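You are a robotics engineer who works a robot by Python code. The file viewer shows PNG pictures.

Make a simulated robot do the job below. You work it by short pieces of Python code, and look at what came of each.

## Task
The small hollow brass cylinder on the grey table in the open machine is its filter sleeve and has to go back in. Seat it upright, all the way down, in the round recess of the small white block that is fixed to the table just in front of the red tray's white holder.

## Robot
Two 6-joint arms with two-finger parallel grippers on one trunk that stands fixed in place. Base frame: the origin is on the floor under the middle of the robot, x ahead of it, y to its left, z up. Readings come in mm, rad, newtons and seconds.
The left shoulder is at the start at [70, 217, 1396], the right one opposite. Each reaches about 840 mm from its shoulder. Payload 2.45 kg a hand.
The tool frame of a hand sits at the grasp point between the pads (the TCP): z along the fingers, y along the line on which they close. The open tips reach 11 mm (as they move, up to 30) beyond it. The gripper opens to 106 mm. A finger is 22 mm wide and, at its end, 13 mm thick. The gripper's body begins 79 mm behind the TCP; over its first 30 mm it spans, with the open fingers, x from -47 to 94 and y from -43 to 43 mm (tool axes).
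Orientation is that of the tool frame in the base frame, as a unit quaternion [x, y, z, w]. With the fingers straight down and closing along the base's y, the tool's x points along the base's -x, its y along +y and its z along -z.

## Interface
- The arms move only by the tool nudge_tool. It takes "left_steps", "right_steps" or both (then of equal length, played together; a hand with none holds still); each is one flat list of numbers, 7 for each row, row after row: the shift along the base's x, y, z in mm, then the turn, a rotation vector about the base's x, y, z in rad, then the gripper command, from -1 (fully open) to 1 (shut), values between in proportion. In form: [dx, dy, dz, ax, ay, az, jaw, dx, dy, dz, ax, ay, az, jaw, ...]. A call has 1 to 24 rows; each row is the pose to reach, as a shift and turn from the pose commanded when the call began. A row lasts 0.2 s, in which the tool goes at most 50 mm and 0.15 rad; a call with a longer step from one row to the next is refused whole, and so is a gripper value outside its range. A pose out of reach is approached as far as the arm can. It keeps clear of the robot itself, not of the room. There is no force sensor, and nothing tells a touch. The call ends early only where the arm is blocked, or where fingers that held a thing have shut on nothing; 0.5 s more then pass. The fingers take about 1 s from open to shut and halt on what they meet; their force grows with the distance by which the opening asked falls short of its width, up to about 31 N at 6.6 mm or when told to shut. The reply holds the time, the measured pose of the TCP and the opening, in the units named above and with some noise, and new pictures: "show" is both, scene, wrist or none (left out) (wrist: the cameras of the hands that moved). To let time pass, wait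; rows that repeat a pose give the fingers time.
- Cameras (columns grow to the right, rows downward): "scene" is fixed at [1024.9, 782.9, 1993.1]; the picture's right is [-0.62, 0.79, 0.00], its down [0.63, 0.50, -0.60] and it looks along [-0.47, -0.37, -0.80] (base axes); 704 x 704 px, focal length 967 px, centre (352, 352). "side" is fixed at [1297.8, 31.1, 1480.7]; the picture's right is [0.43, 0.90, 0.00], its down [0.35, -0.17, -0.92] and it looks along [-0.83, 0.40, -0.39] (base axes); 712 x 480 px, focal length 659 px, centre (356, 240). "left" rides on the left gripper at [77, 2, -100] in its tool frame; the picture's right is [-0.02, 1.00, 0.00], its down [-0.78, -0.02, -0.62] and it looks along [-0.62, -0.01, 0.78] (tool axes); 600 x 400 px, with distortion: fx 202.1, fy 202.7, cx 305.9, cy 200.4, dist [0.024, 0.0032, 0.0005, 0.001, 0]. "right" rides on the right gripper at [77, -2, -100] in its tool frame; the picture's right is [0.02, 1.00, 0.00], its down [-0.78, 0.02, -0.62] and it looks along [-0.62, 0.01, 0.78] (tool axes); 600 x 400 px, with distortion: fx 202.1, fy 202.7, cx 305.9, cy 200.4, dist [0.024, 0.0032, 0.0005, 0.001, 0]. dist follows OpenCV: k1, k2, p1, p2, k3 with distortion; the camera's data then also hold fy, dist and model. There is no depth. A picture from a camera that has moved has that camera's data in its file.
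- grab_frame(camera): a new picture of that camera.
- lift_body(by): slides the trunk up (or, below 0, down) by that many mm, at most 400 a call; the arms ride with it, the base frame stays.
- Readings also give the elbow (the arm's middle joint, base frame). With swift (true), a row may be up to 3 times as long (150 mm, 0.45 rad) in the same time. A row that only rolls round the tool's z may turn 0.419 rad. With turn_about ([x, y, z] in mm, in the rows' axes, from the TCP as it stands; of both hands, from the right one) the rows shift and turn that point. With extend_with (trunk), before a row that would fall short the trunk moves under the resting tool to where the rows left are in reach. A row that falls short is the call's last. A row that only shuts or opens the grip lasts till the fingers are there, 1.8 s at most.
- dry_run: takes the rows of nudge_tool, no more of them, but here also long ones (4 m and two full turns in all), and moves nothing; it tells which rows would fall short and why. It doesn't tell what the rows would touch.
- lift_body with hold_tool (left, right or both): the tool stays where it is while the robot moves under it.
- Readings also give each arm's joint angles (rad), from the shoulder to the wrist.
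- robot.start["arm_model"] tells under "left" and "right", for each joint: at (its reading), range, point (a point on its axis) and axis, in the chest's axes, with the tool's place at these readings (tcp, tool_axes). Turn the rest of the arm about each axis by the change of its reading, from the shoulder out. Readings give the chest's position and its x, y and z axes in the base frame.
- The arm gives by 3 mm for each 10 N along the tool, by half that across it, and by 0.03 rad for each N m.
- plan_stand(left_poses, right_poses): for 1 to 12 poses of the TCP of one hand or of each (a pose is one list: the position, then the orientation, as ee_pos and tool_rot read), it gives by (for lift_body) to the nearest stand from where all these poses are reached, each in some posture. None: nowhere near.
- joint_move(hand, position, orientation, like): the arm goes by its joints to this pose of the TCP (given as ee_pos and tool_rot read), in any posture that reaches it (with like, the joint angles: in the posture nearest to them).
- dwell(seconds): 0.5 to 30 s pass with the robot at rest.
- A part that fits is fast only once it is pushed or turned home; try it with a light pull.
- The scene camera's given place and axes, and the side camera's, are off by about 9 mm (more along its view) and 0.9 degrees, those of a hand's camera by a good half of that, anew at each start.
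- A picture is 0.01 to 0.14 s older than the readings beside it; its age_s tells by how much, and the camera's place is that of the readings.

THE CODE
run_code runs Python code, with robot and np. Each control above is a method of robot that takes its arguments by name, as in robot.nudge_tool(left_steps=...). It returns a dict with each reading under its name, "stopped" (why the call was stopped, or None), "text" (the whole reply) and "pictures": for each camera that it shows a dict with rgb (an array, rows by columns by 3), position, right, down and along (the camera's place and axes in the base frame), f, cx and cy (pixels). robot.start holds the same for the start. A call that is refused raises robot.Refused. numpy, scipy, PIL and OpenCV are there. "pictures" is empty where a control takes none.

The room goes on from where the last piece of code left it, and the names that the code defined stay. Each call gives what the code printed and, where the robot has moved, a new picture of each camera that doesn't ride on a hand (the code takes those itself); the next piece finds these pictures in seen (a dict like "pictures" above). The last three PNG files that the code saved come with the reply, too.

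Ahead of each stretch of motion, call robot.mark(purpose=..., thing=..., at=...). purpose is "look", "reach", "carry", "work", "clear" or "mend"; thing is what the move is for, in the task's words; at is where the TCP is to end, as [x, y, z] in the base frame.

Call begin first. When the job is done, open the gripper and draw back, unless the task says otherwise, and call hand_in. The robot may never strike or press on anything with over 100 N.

Request:
begin()

```text
The code runs in /workdir/runs/start0.
clock: 0.0
left_ee_pos: [606.8, 412.1, 1149.5]
left_tool_rot: [0.0, 1.0, 0.0, -0.001]
left_width: 106.1
left_joint angles: [0.941, 0.414, 0.0, 1.037, 0.264, -2.004, -0.227]
left_elbow: [307.3, 334.7, 1257.5]
right_ee_pos: [403.4, -336.9, 1150.9]
right_tool_rot: [0.0, 1.0, -0.001, -0.001]
right_width: 105.9
right_joint angles: [-0.349, 2.204, 0.0, 2.14, 1.929, -0.941, 0.565]
right_elbow: [157.4, -458.1, 1550.6]
trunk travel left (down, up): [-868.0, 72.0]
chest position: [4.4, -0.8, 1396.1]
chest axes: [[1.0, 0.0, -0.0032], [0.0, 1.0, 0.0001], [0.0032, -0.0001, 1.0]]
at 0 s; pictures: scene, side
```

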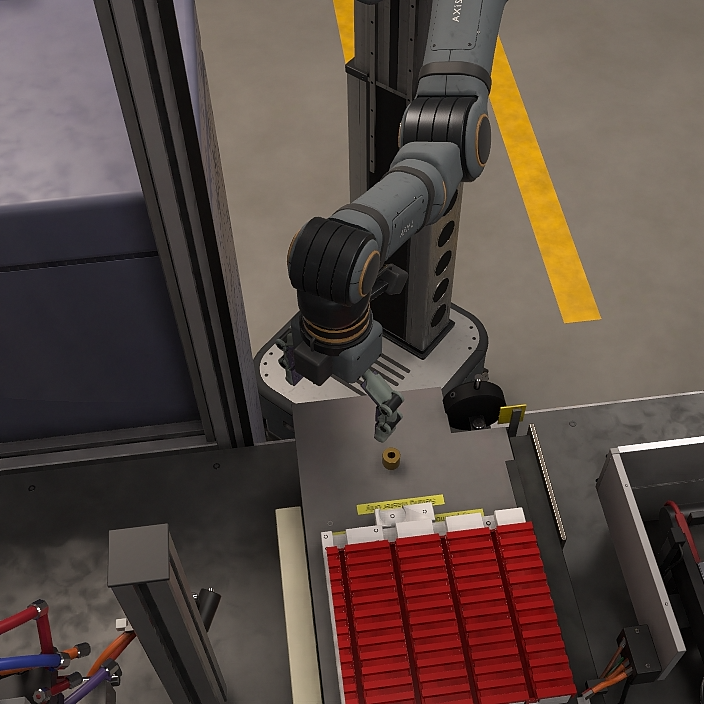

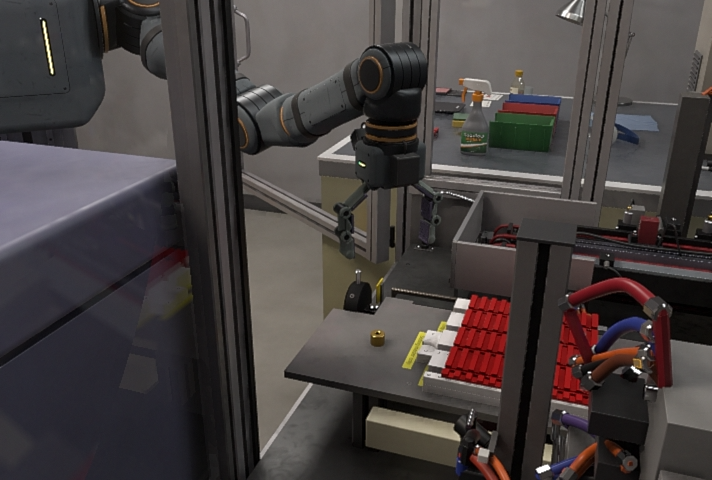

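```python
from PIL import Image
import cv2
print(robot.start.keys())
print(robot.start['pictures'].keys())
P={}
for c in ['scene','side','left']:
    r=robot.grab_frame(camera=c)
    p=r['pictures'][c]; P[c]=p
    print(c,{k:v for k,v in p.items() if k!='rgb'})
def crop(p,x0,y0,x1,y1,s,name):
    im=Image.fromarray(p['rgb'][y0:y1,x0:x1]).resize(((x1-x0)*s,(y1-y0)*s),Image.BICUBIC); im.save(name)
crop(P['scene'],340,430,480,560,7,'a.png')
crop(P['side'],350,300,480,400,7,'b.png')
crop(P['left'],0,0,600,400,2,'c.png')
print(robot.start['arm_model'])
```

```text
dict_keys(['stopped', 'text', 'clock', 'left_ee_pos', 'left_tool_rot', 'left_width', 'left_joint angles', 'left_elbow', 'right_ee_pos', 'right_tool_rot', 'right_width', 'right_joint angles', 'right_elbow', 'trunk travel left (down, up)', 'chest position', 'chest axes', 'pictures', 'arm_model'])
dict_keys(['scene', 'right', 'left', 'side'])
scene {'position': array([1024.9,  782.9, 1993.1]), 'right': array([-0.618 ,  0.7862,  0.    ]), 'down': array([ 0.6307,  0.4957, -0.5971]), 'along': array([-0.4694, -0.369 , -0.8022]), 'f': 967.1, 'cx': 352.0, 'cy': 352.0, 'age_s': 0.109}
side {'position': array([1297.8,   31.1, 1480.7]), 'right': array([0.4335, 0.9012, 0.    ]), 'down': array([ 0.3521, -0.1694, -0.9205]), 'along': array([-0.8295,  0.399 , -0.3907]), 'f': 659.4, 'cx': 356.0, 'cy': 240.0, 'age_s': 0.068}
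left {'position': array([ 529.6,  414.5, 1250.4]), 'right': array([0.0226, 0.9998, 0.0011]), 'down': array([ 0.7835, -0.0184,  0.6212]), 'along': array([ 0.621 , -0.0133, -0.7836]), 'f': 202.1, 'cx': 305.9, 'cy': 200.4, 'fy': 202.7, 'dist': array([0.024 , 0.0032, 0.0005, 0.001 , 0.    ]), 'model': 'radial', 'age_s': 0.045}
{'left': {'at': [0.94038, 0.41294, 0.0, 1.0376, 0.26424, -2.00364, -0.22707], 'range': [[-1.15192, 2.96706], [-0.40143, 2.56563], [0.0, 0.0], [0.03491, 2.51327], [-2.86234, 2.86234], [-2.00713, 0.95993], [-3.00197, 3.00197]], 'point': [[65.6, 147.8, 0.6], [65.6, 216.8, 0.6], [131.8, 252.6, -47.4], [303.7, 336.2, -135.4], [404.8, 367.5, -117.5], [598.2, 412.2, -24.6], [598.5, 412.2, -79.6]], 'axis': [[0.0, -1.0, 0.0001], [0.5869, 0.0001, 0.8097], [0.0, 0.0, 0.0], [0.3249, -0.916, -0.2354], [-0.8824, -0.204, -0.424], [0.2248, -0.9744, 0.0011], [-0.0051, 0.0, 1.0]], 'slides': [False, False, False, False, False, False, False], 'tcp': [599.3, 412.2, -241.6], 'tool_axes': [[-1.0, 0.0004, -0.0051], [0.0004, 1.0, 0.0], [0.0051, 0.0, -1.0]]}, 'right': {'at': [-0.34872, 2.20418, 0.0, 2.13908, 1.92911, -0.94091, 0.56618], 'range': [[-1.15192, 2.96706], [-0.40143, 2.56563], [0.0, 0.0], [0.03491, 2.51327], [-2.86234, 2.86234], [-2.00713, 0.95993], [-3.00197, 3.00197]], 'point': [[65.6, -147.6, 0.7], [65.6, -216.6, 0.7], [83.5, -288.5, 50.4], [153.1, -456.4, 156.4], [243.7, -431.8, 104.5], [393.9, -336.7, -23.8], [394.2, -336.7, -78.8]], 'axis': [[0.0, -1.0, 0.0001], [-0.9409, 0.0, 0.3388], [0.0, 0.0, 0.0], [0.2731, 0.592, 0.7583], [0.6851, 0.4337, -0.5853], [0.5367, -0.8438, 0.0029], [0.0056, 0.0001, -1.0]], 'slides': [False, False, False, False, False, False, False], 'tcp': [395.1, -336.7, -240.8], 'tool_axes': [[-1.0, -0.0004, -0.0056], [-0.0004, 1.0, 0.0001], [0.0056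, 0.0001, -1.0]]}}
at 0 s; pictures: a.png, b.png, c.png
```

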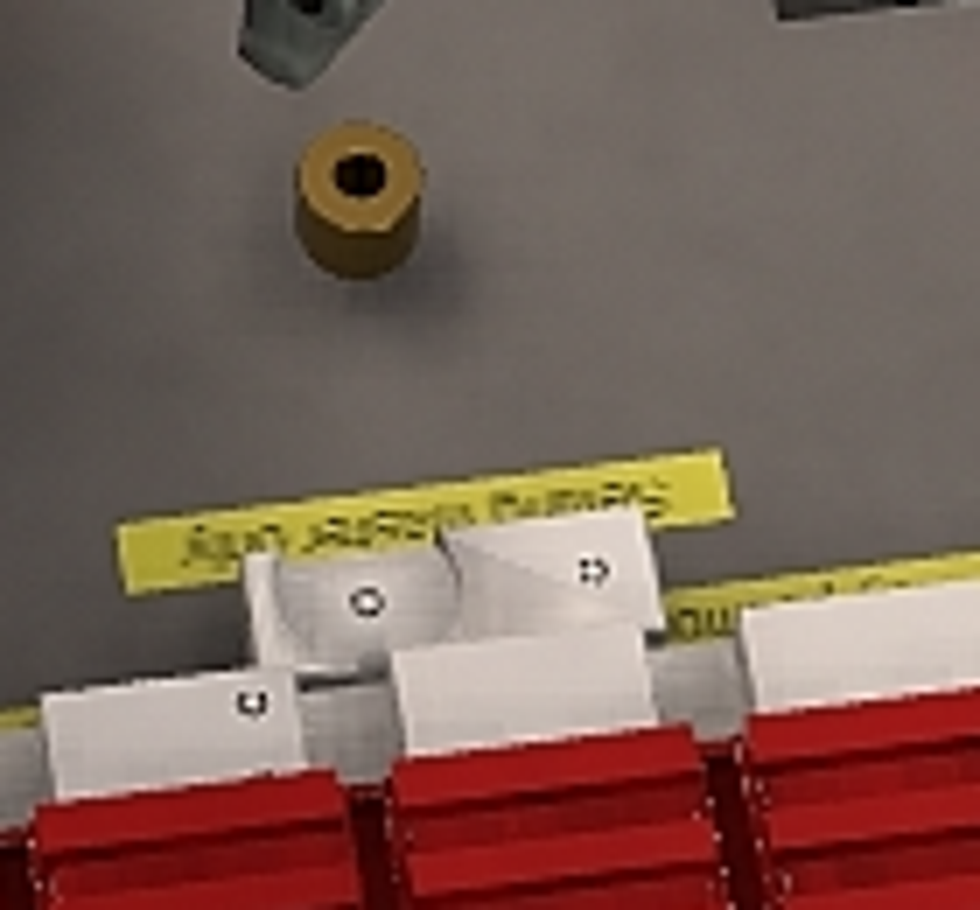

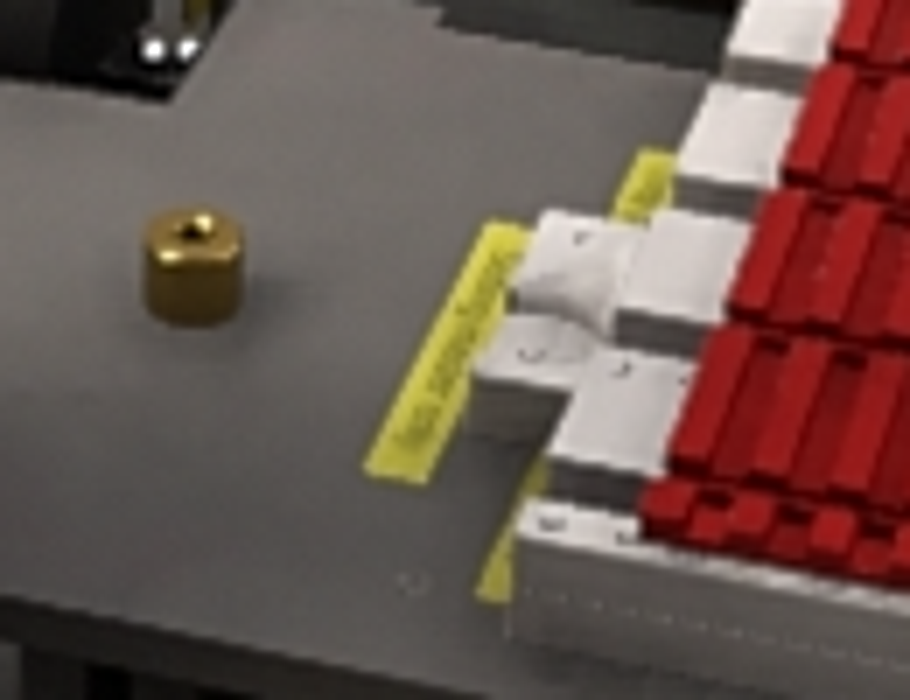

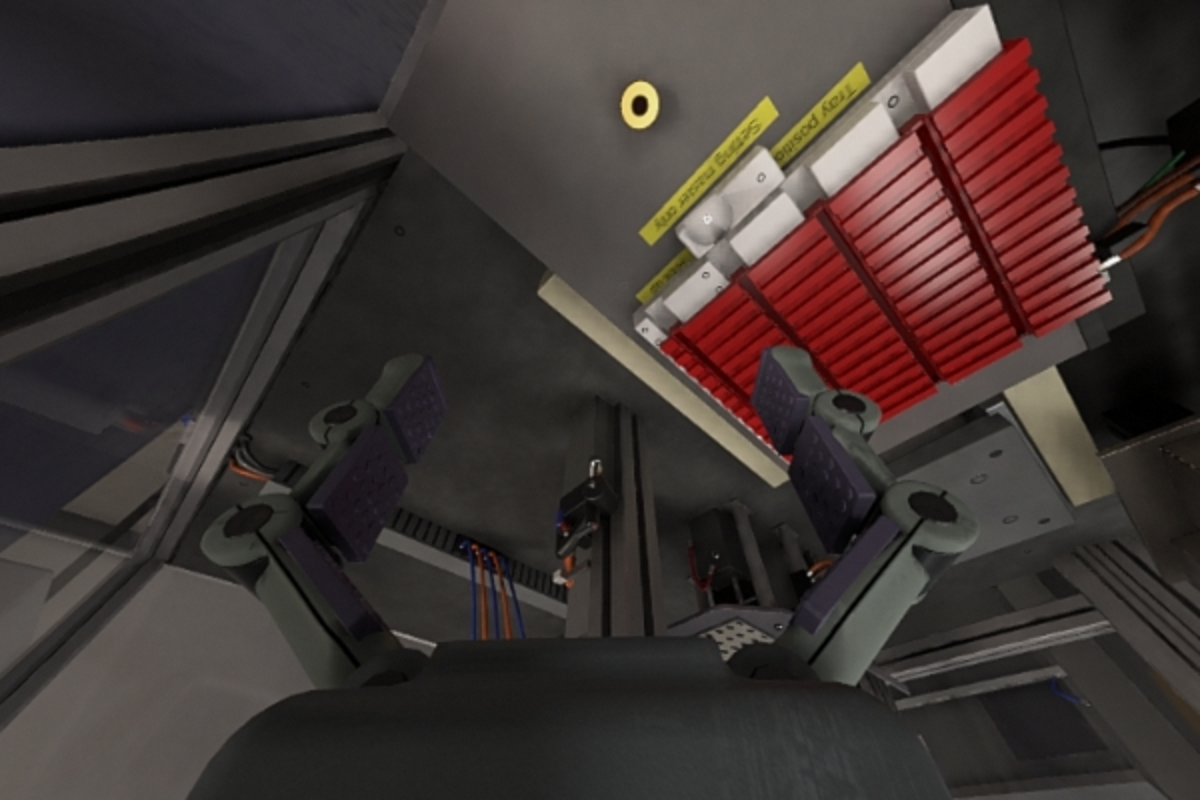

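```python
def avg(c,n=6):
    ims=[];
    for i in range(n):
        p=robot.grab_frame(camera=c)['pictures'][c]; ims.append(p['rgb'].astype(float))
    q=dict(p); q['rgb']=np.clip(np.mean(ims,0),0,255).round().astype(np.uint8); return q
A0={c:avg(c) for c in ['scene','side','left']}
def ray(p,u,v):
    if 'dist' in p:
        K=np.array([[p['f'],0,p['cx']],[0,p['fy'],p['cy']],[0,0,1]])
        x,y=cv2.undistortPoints(np.array([[[u,v]]],float),K,np.array(p['dist']))[0,0]
    else:
        x=(u-p['cx'])/p['f']; y=(v-p['cy'])/p['f']
    d=p['along']+x*p['right']+y*p['down']; return np.array(p['position']),d/np.linalg.norm(d)
def tri(rs):
    M=np.zeros((3,3));b=np.zeros(3)
    for o,d in rs:
        Q=np.eye(3)-np.outer(d,d);M+=Q;b+=Q@o
    X=np.linalg.solve(M,b)
    return X,[round(float(np.linalg.norm(np.cross(X-o,d))),1) for o,d in rs]
def atz(p,u,v,z):
    o,d=ray(p,u,v); return o+d*(z-o[2])/d[2]
def proj(p,X):
    v=np.array(X)-p['position']; c=np.array([v@p['right'],v@p['down'],v@p['along']])
    if 'dist' in p:
        K=np.array([[p['f'],0,p['cx']],[0,p['fy'],p['cy']],[0,0,1]])
        return cv2.projectPoints(c[None],np.zeros(3),np.zeros(3),K,np.array(p['dist']))[0][0,0]
    return np.array([p['cx']+p['f']*c[0]/c[2],p['cy']+p['f']*c[1]/c[2]])
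def crop(p,x0,y0,x1,y1,s,name):
    im=Image.fromarray(p['rgb'][y0:y1,x0:x1]).resize(((x1-x0)*s,(y1-y0)*s),Image.LANCZOS); im.save(name)
sc=lambda u,v:(340+(u+.5)/7-.5,430+(v+.5)/7-.5)
sd=lambda u,v:(350+(u+.5)/7-.5,300+(v+.5)/7-.5)
lf=lambda u,v:((u+.5)/2-.5,(v+.5)/2-.5)
for n,a,b,c in [('sleeve top',(360,175),(195,230),(640,104)),('recess screw',(367,602),(531,351),(708,218)),('block screw',(593,570),(583,236),(761,177)),('holder screw',(252,702),(620,367),(706,274))]:
    rs=[ray(A0['scene'],*sc(*a)),ray(A0['side'],*sd(*b)),ray(A0['left'],*lf(*c))]
    print(n,tri(rs),tri(rs[:2]),tri([rs[0],rs[2]]),tri(rs[1:]))
crop(A0['scene'],365,490,445,545,14,'a.png')
crop(A0['side'],400,320,460,375,16,'b.png')
crop(A0['left'],300,30,420,150,9,'c.png')
```

```text
sleeve top (array([531.23550422, 436.99493967, 964.93599552]), [15.6, 4.1, 13.1]) (array([513.27568562, 442.53751339, 951.40173148]), [3.1, 3.1]) (array([533.86641835, 439.87896563, 982.95046528]), [13.3, 13.3]) (array([542.2587294 , 429.96424821, 968.13252987]), [0.1, 0.1])
recess screw (array([593.66817834, 484.6205198 , 957.92736135]), [16.0, 5.0, 13.2]) (array([576.17796311, 491.2583552 , 942.70122482]), [3.2, 3.2]) (array([593.736242  , 486.07021233, 971.23885326]), [13.7, 13.7]) (array([604.22752014, 476.85846175, 960.61938529]), [0.4, 0.4])
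block screw (array([568.64527347, 513.0930932 , 963.95626349]), [16.3, 4.4, 13.8]) (array([550.44951766, 519.96335852, 949.785029  ]), [3.1, 3.1]) (array([569.44396779, 514.01444107, 974.8345652 ]), [14.4, 14.4]) (array([579.76489692, 504.51070112, 967.78640009]), [0.6, 0.6])
holder screw (array([626.25344023, 484.66555218, 973.51828281]), [15.9, 5.5, 13.0]) (array([609.6686442 , 491.57423486, 958.00948141]), [3.3, 3.3]) (array([625.22976633, 485.99448611, 986.18742293]), [13.4, 13.4]) (array([636.68153612, 477.05720179, 975.38390752]), [0.2, 0.2])
at 0 s; pictures: a.png, b.png, c.png
```

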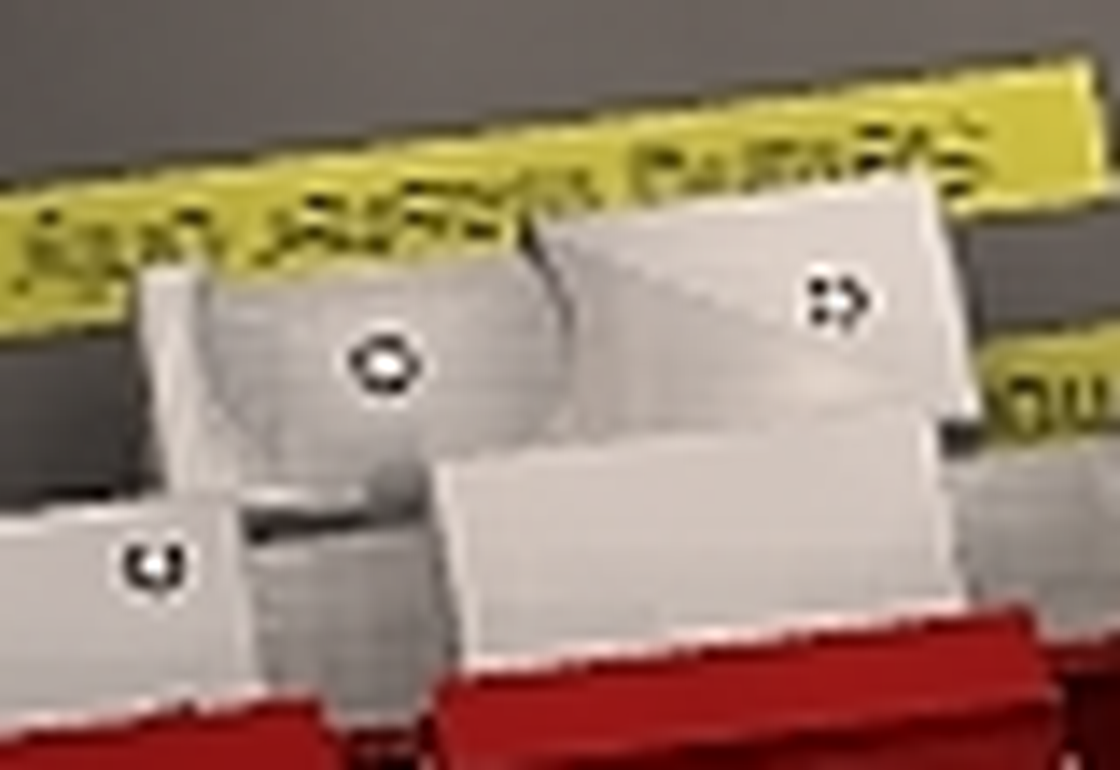

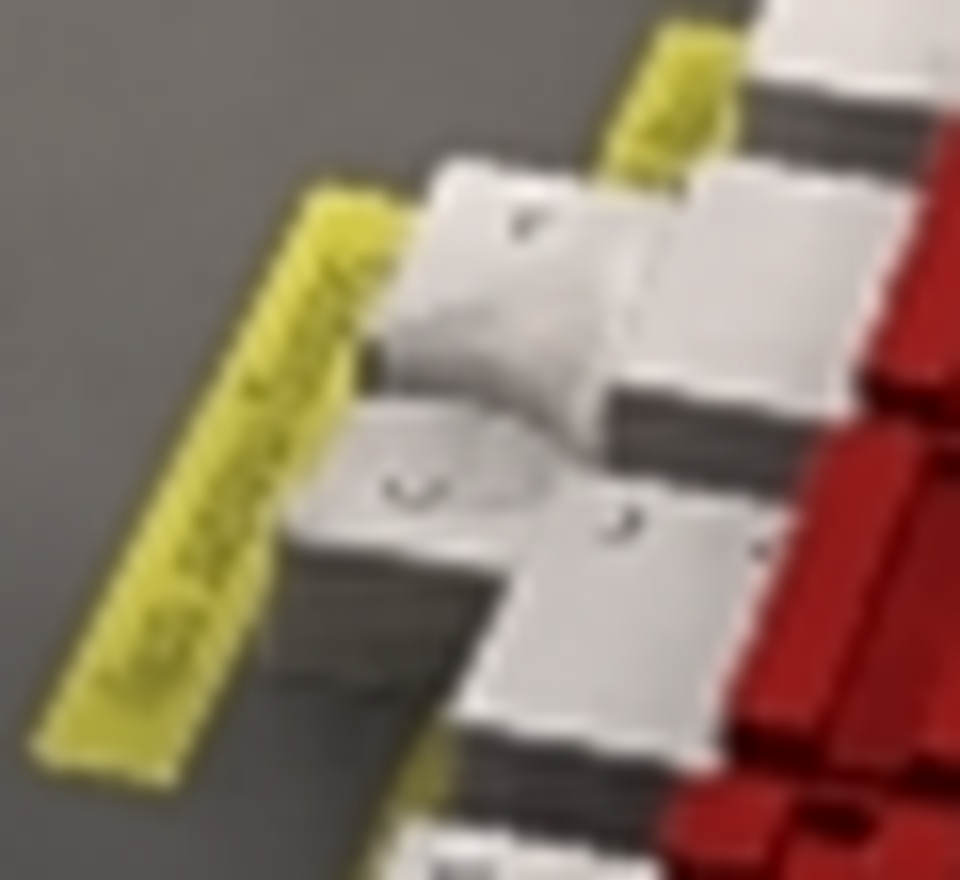

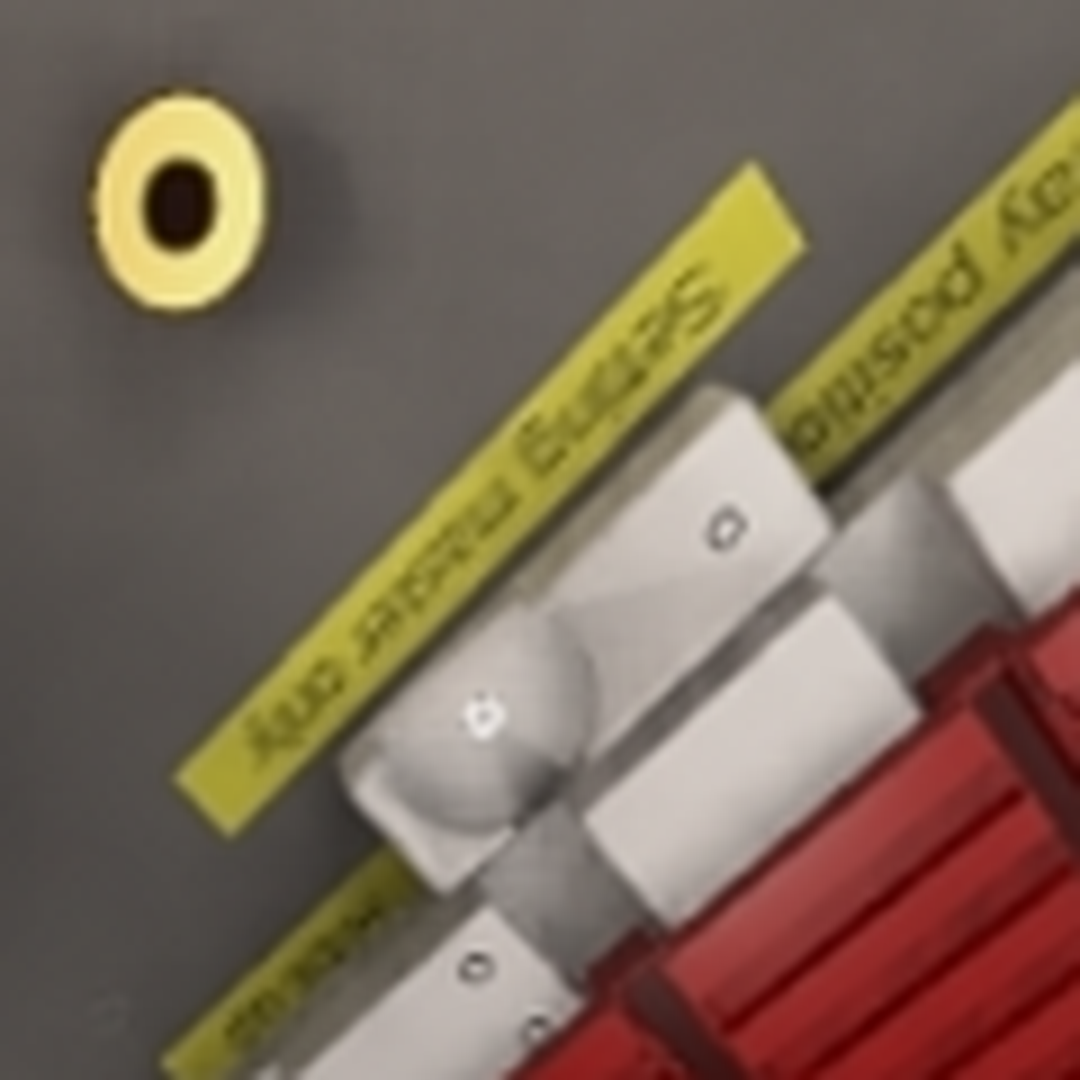

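```python
from scipy.spatial.transform import Rotation as Rot
l9=lambda u,v:(300+(u+.5)/9-.5,30+(v+.5)/9-.5)
L=[atz(A0['left'],*l9(*q),948) for q in [(752,162),(806,243),(231,838),(174,778)]]
print(np.round(L,1))
for a,b in [(0,3),(1,2)]:
    d=L[a]-L[b]; print(np.degrees(np.arctan2(d[1],d[0])),np.linalg.norm(d))
L=[atz(A0['scene'],*sc(*q),945) for q in [(720,448),(733,517),(126,595),(116,525)]]
for a,b in [(0,3),(1,2)]:
    d=L[a]-L[b]; print(np.degrees(np.arctan2(d[1],d[0])),np.linalg.norm(d))
yaw=np.radians(43)
r=robot.dry_run(left_steps=[-67,19,-90,0,0,yaw,0, -67,19,-165,0,0,yaw,0, -67,19,-120,0,0,yaw,0, -5,66,-120,0,0,yaw,0, -5,66,-155,0,0,yaw,0])
print(r['text'])
crop(A0['scene'],260,290,440,480,6,'a.png')
crop(A0['side'],310,130,470,290,7,'b.png')
```

```text
[[541.5 505.7 948. ]
 [550.3 514.8 948. ]
 [625.5 440.8 948. ]
 [616.  431.4 948. ]]
135.08990086308174 105.1937928644563
135.45959824394907 105.50885830890157
136.26075006289162 106.21453988839286
136.268408840719 106.03218673425458
every row is in reach
at 0 s; pictures: scene, side, a.png, b.png
```

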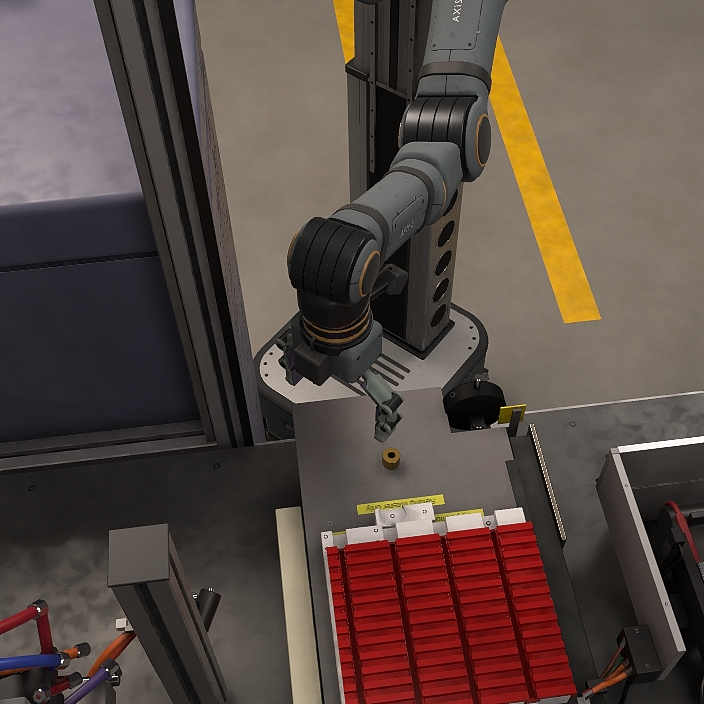

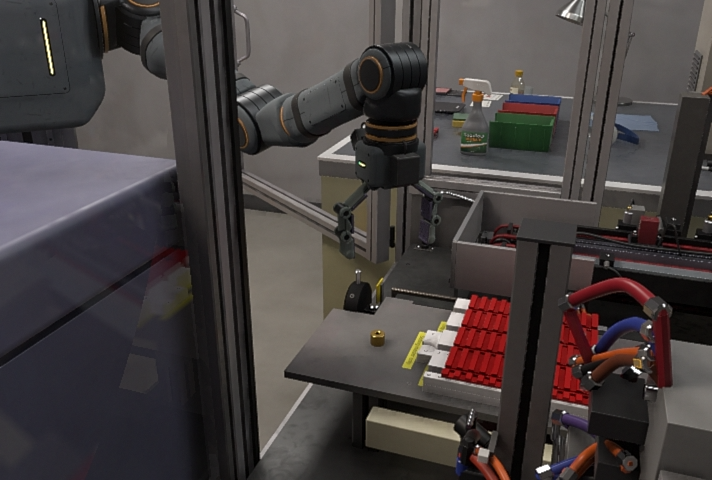

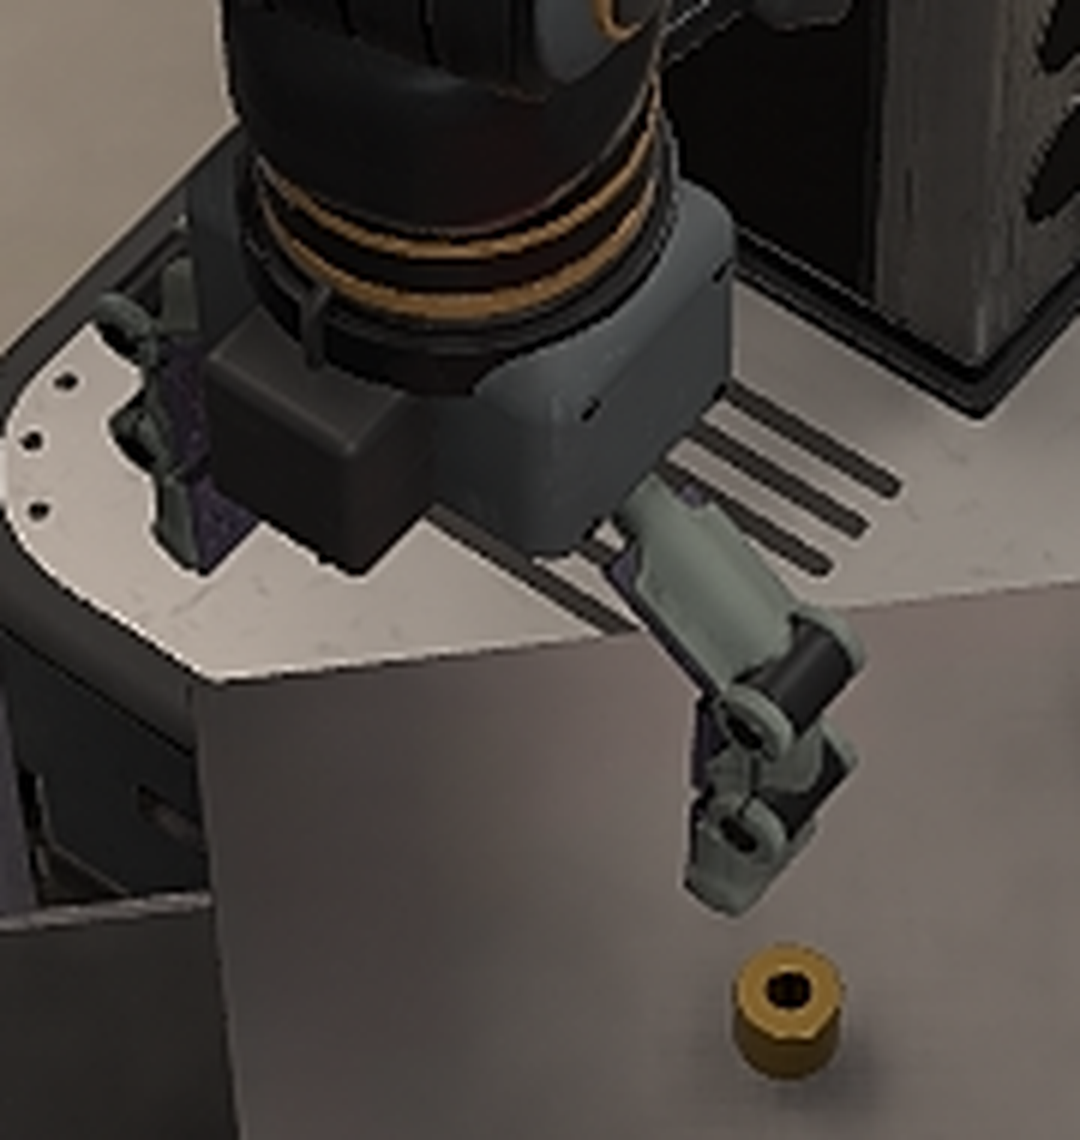

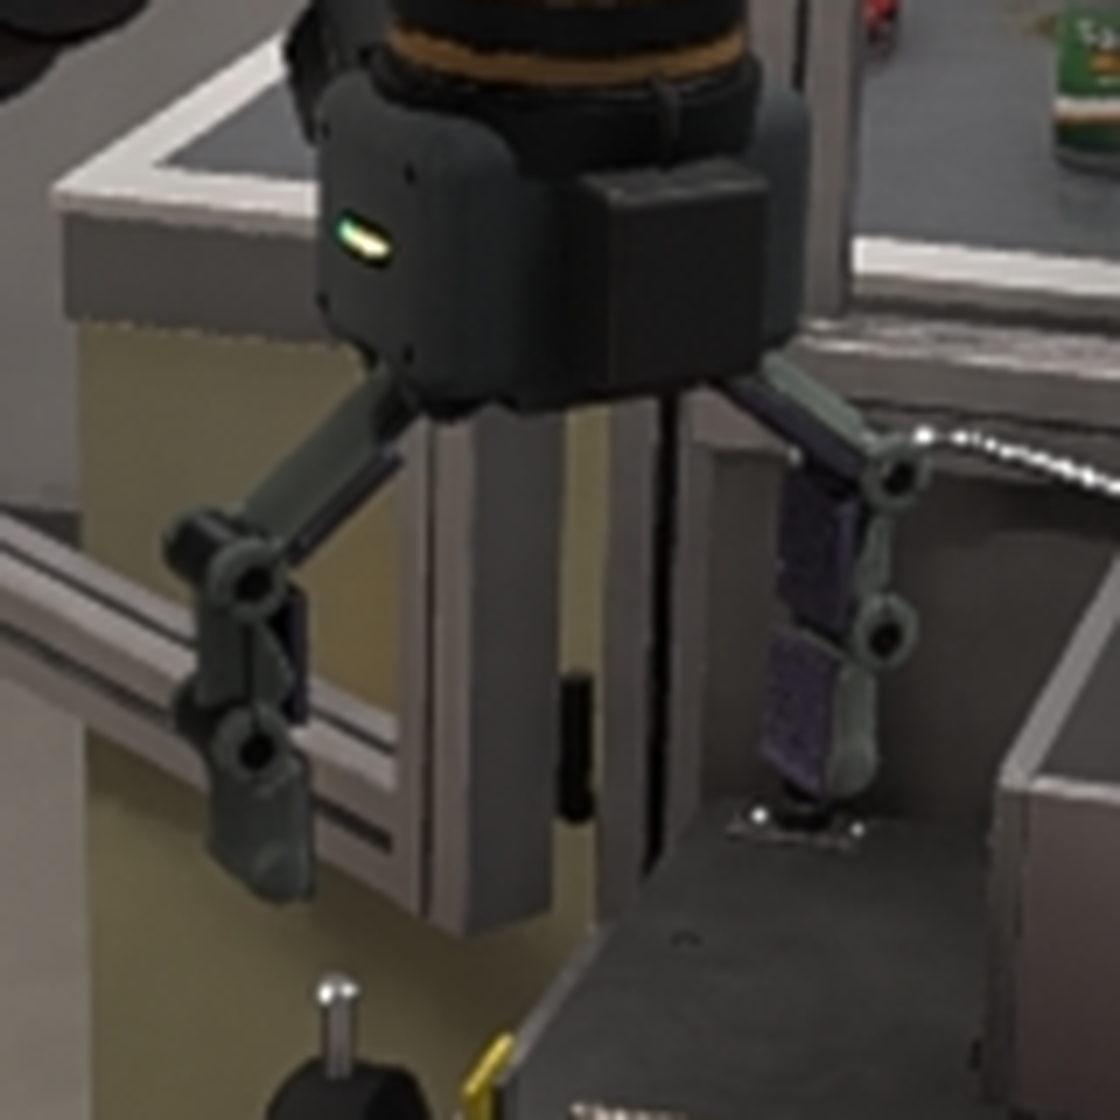

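```python
S0=robot.grab_frame(camera='left')
print(S0['text'])
def rows(dp,rv,j0,j1,n):
    out=[]
    for i in range(1,n+1):
        t=i/n; s=t*t*(3-2*t)*0.6+0.4*t
        out+=list(np.array(dp,float)*s)+list(np.array(rv,float)*s)+[j0+(j1-j0)*t]
    return [float(x) for x in out]
robot.mark(purpose='reach',thing='brass filter sleeve',at=[541,431,990])
r=robot.nudge_tool(left_steps=rows([-66,19,-105],[0,0,np.radians(45.3)],-1,0.2,8))
print(r['text'])
def avgS(c,n=6):
    ims=[];pos=[];q=[];cp=[]
    for i in range(n):
        r=robot.grab_frame(camera=c);p=r['pictures'][c]; ims.append(p['rgb'].astype(float)); cp.append(np.array([p['position'],p['right'],p['down'],p['along']]))
        if 'left_ee_pos' in r: pos.append(r['left_ee_pos']); q.append(r['left_tool_rot'])
    o=dict(p); o['rgb']=np.clip(np.mean(ims,0),0,255).round().astype(np.uint8)
    o['position'],o['right'],o['down'],o['along']=np.mean(cp,0)
    if pos: o['tcp']=np.mean(pos,0); o['R']=Rot.from_quat(q).mean().as_matrix()
    return o
A1={c:avgS(c) for c in ['scene','side','left']}
print({k:v for k,v in A1['left'].items() if k!='rgb'})
crop(A1['left'],0,0,600,400,2,'a.png')
crop(A1['side'],320,220,480,380,7,'b.png')
crop(A1['scene'],320,380,480,540,7,'c.png')
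```

```text
taken
clock: 3.0
left_ee_pos: [538.4, 430.4, 1044.5]
left_tool_rot: [-0.384, 0.923, 0.002, 0.0]
left_width: 42.7
left_joint angles: [0.536, 0.545, 0.0, 1.307, 0.483, -1.874, 0.646]
left_elbow: [226.7, 367.8, 1192.2]
right_ee_pos: [403.1, -336.9, 1151.0]
right_tool_rot: [0.0, 1.0, -0.001, -0.002]
right_width: 105.9
right_joint angles: [-0.351, 2.208, 0.0, 2.138, 1.934, -0.939, 0.564]
right_elbow: [160.1, -456.6, 1551.3]
left joints allow a turn about the tool's z of: [3.491, -2.269]
trunk travel left (down, up): [-868.0, 72.0]
chest position: [3.2, 0.2, 1395.8]
chest axes: [[1.0, 0.0, -0.0028], [0.0, 1.0, 0.0], [0.0028, 0.0, 1.0]]
{'position': array([ 484.2,  375.3, 1145.6]), 'right': array([-0.695 ,  0.719 ,  0.0046]), 'down': array([0.5653, 0.5425, 0.6215]), 'along': array([ 0.4443,  0.4345, -0.7834]), 'f': 202.1, 'cx': 305.9, 'cy': 200.4, 'fy': 202.7, 'dist': array([0.024 , 0.0032, 0.0005, 0.001 , 0.    ]), 'model': 'radial', 'age_s': 0.04}
at 3 s; pictures: scene, side, a.png, b.png, c.png
```

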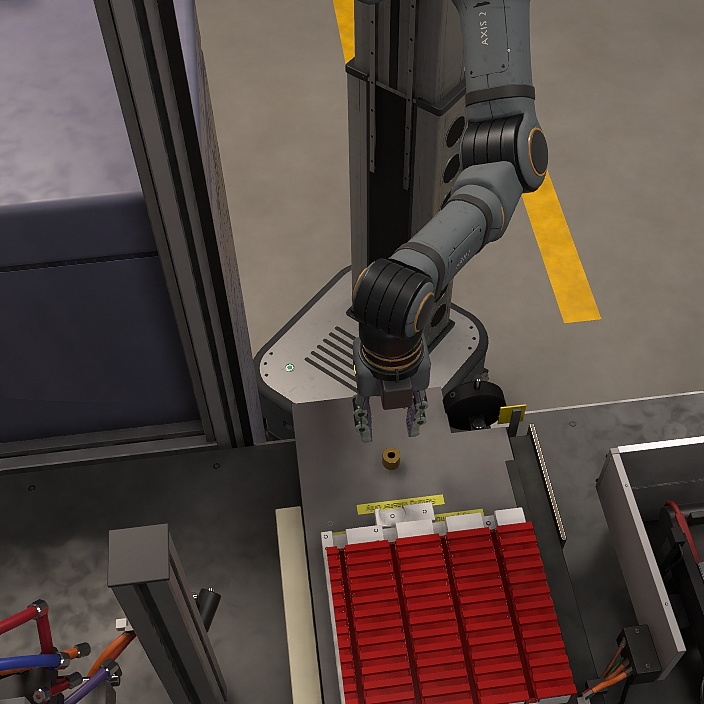

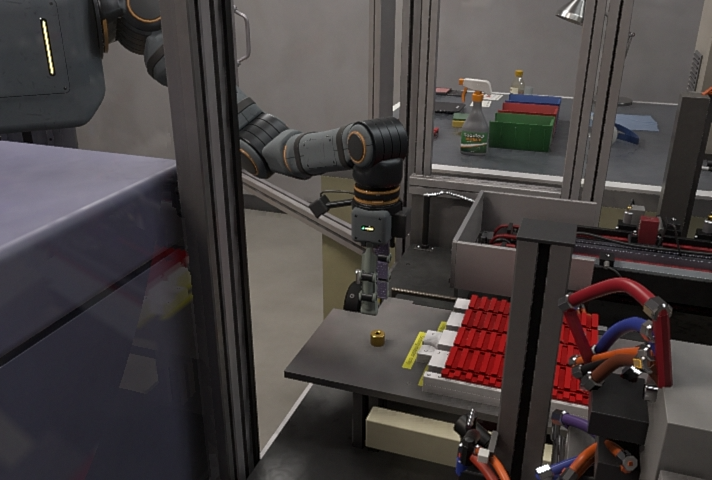

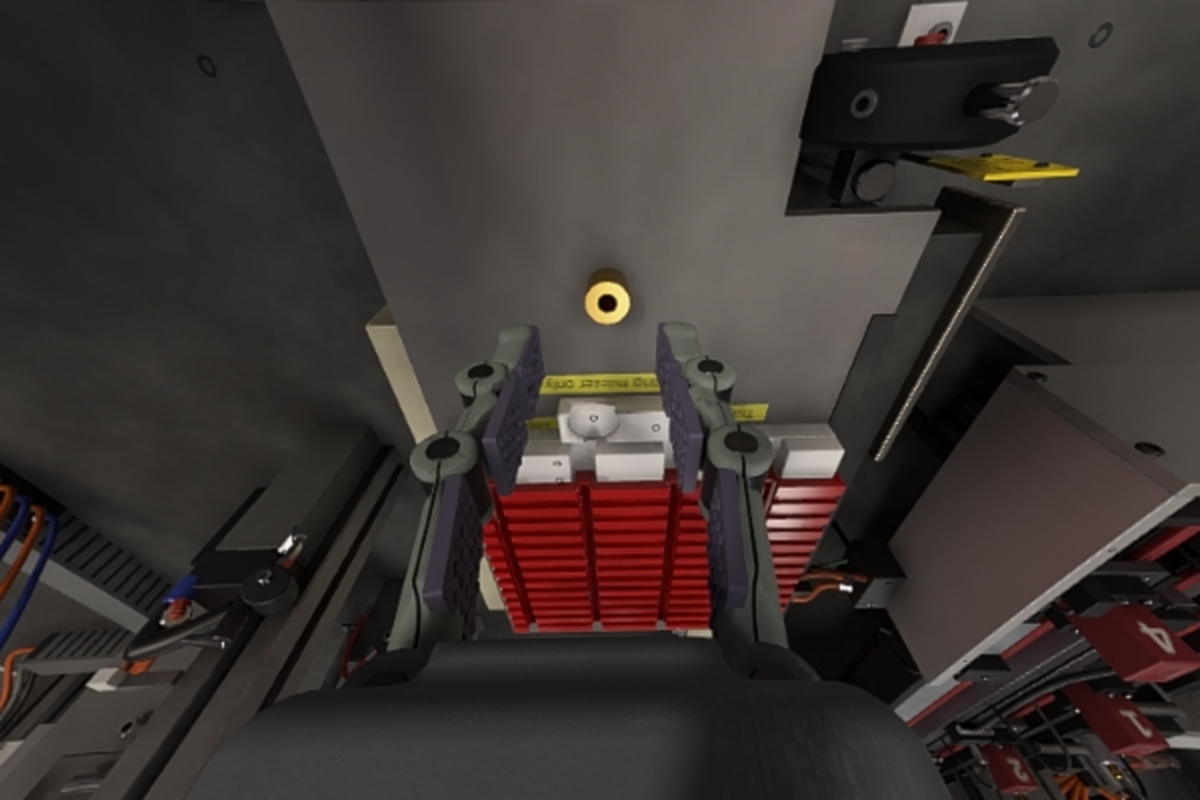

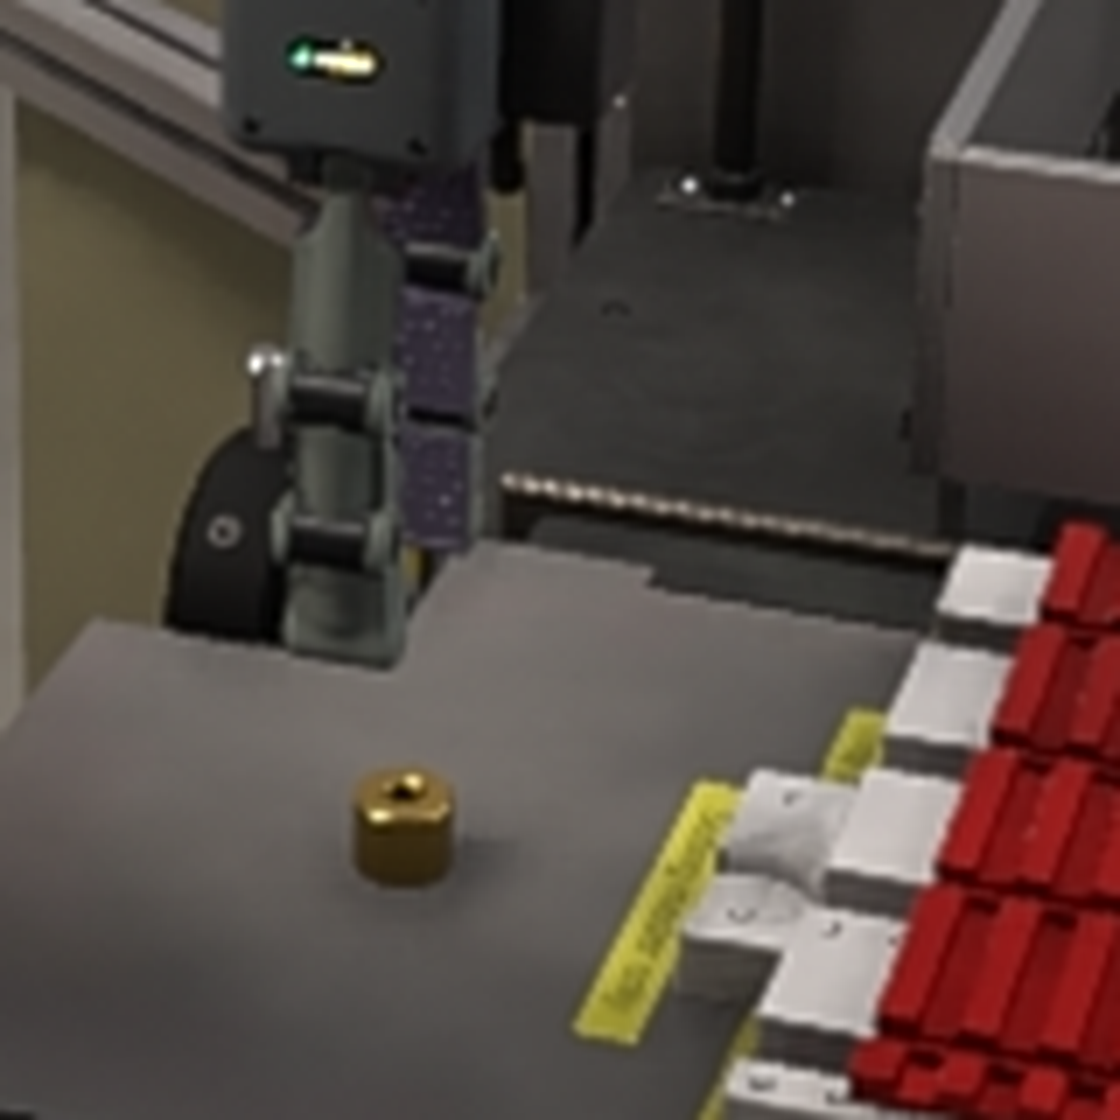

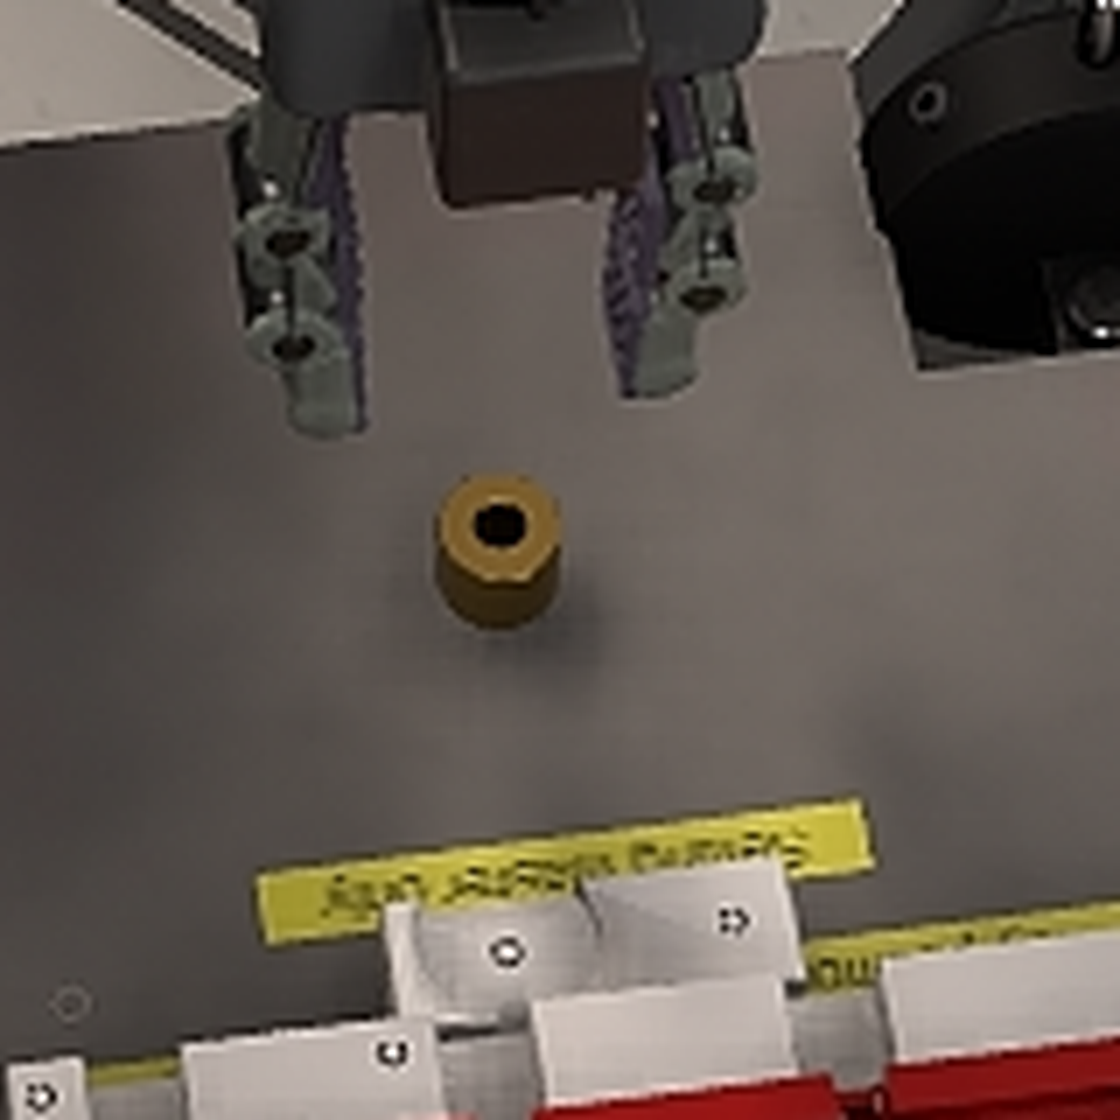

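```python
R1=r
crop(A1['left'],230,120,370,250,8,'a.png')
crop(A1['left'],270,190,340,245,16,'b.png')
crop(A0['left'],140,160,460,300,4,'c.png')
```

```text
at 3 s; pictures: a.png, b.png, c.png
```

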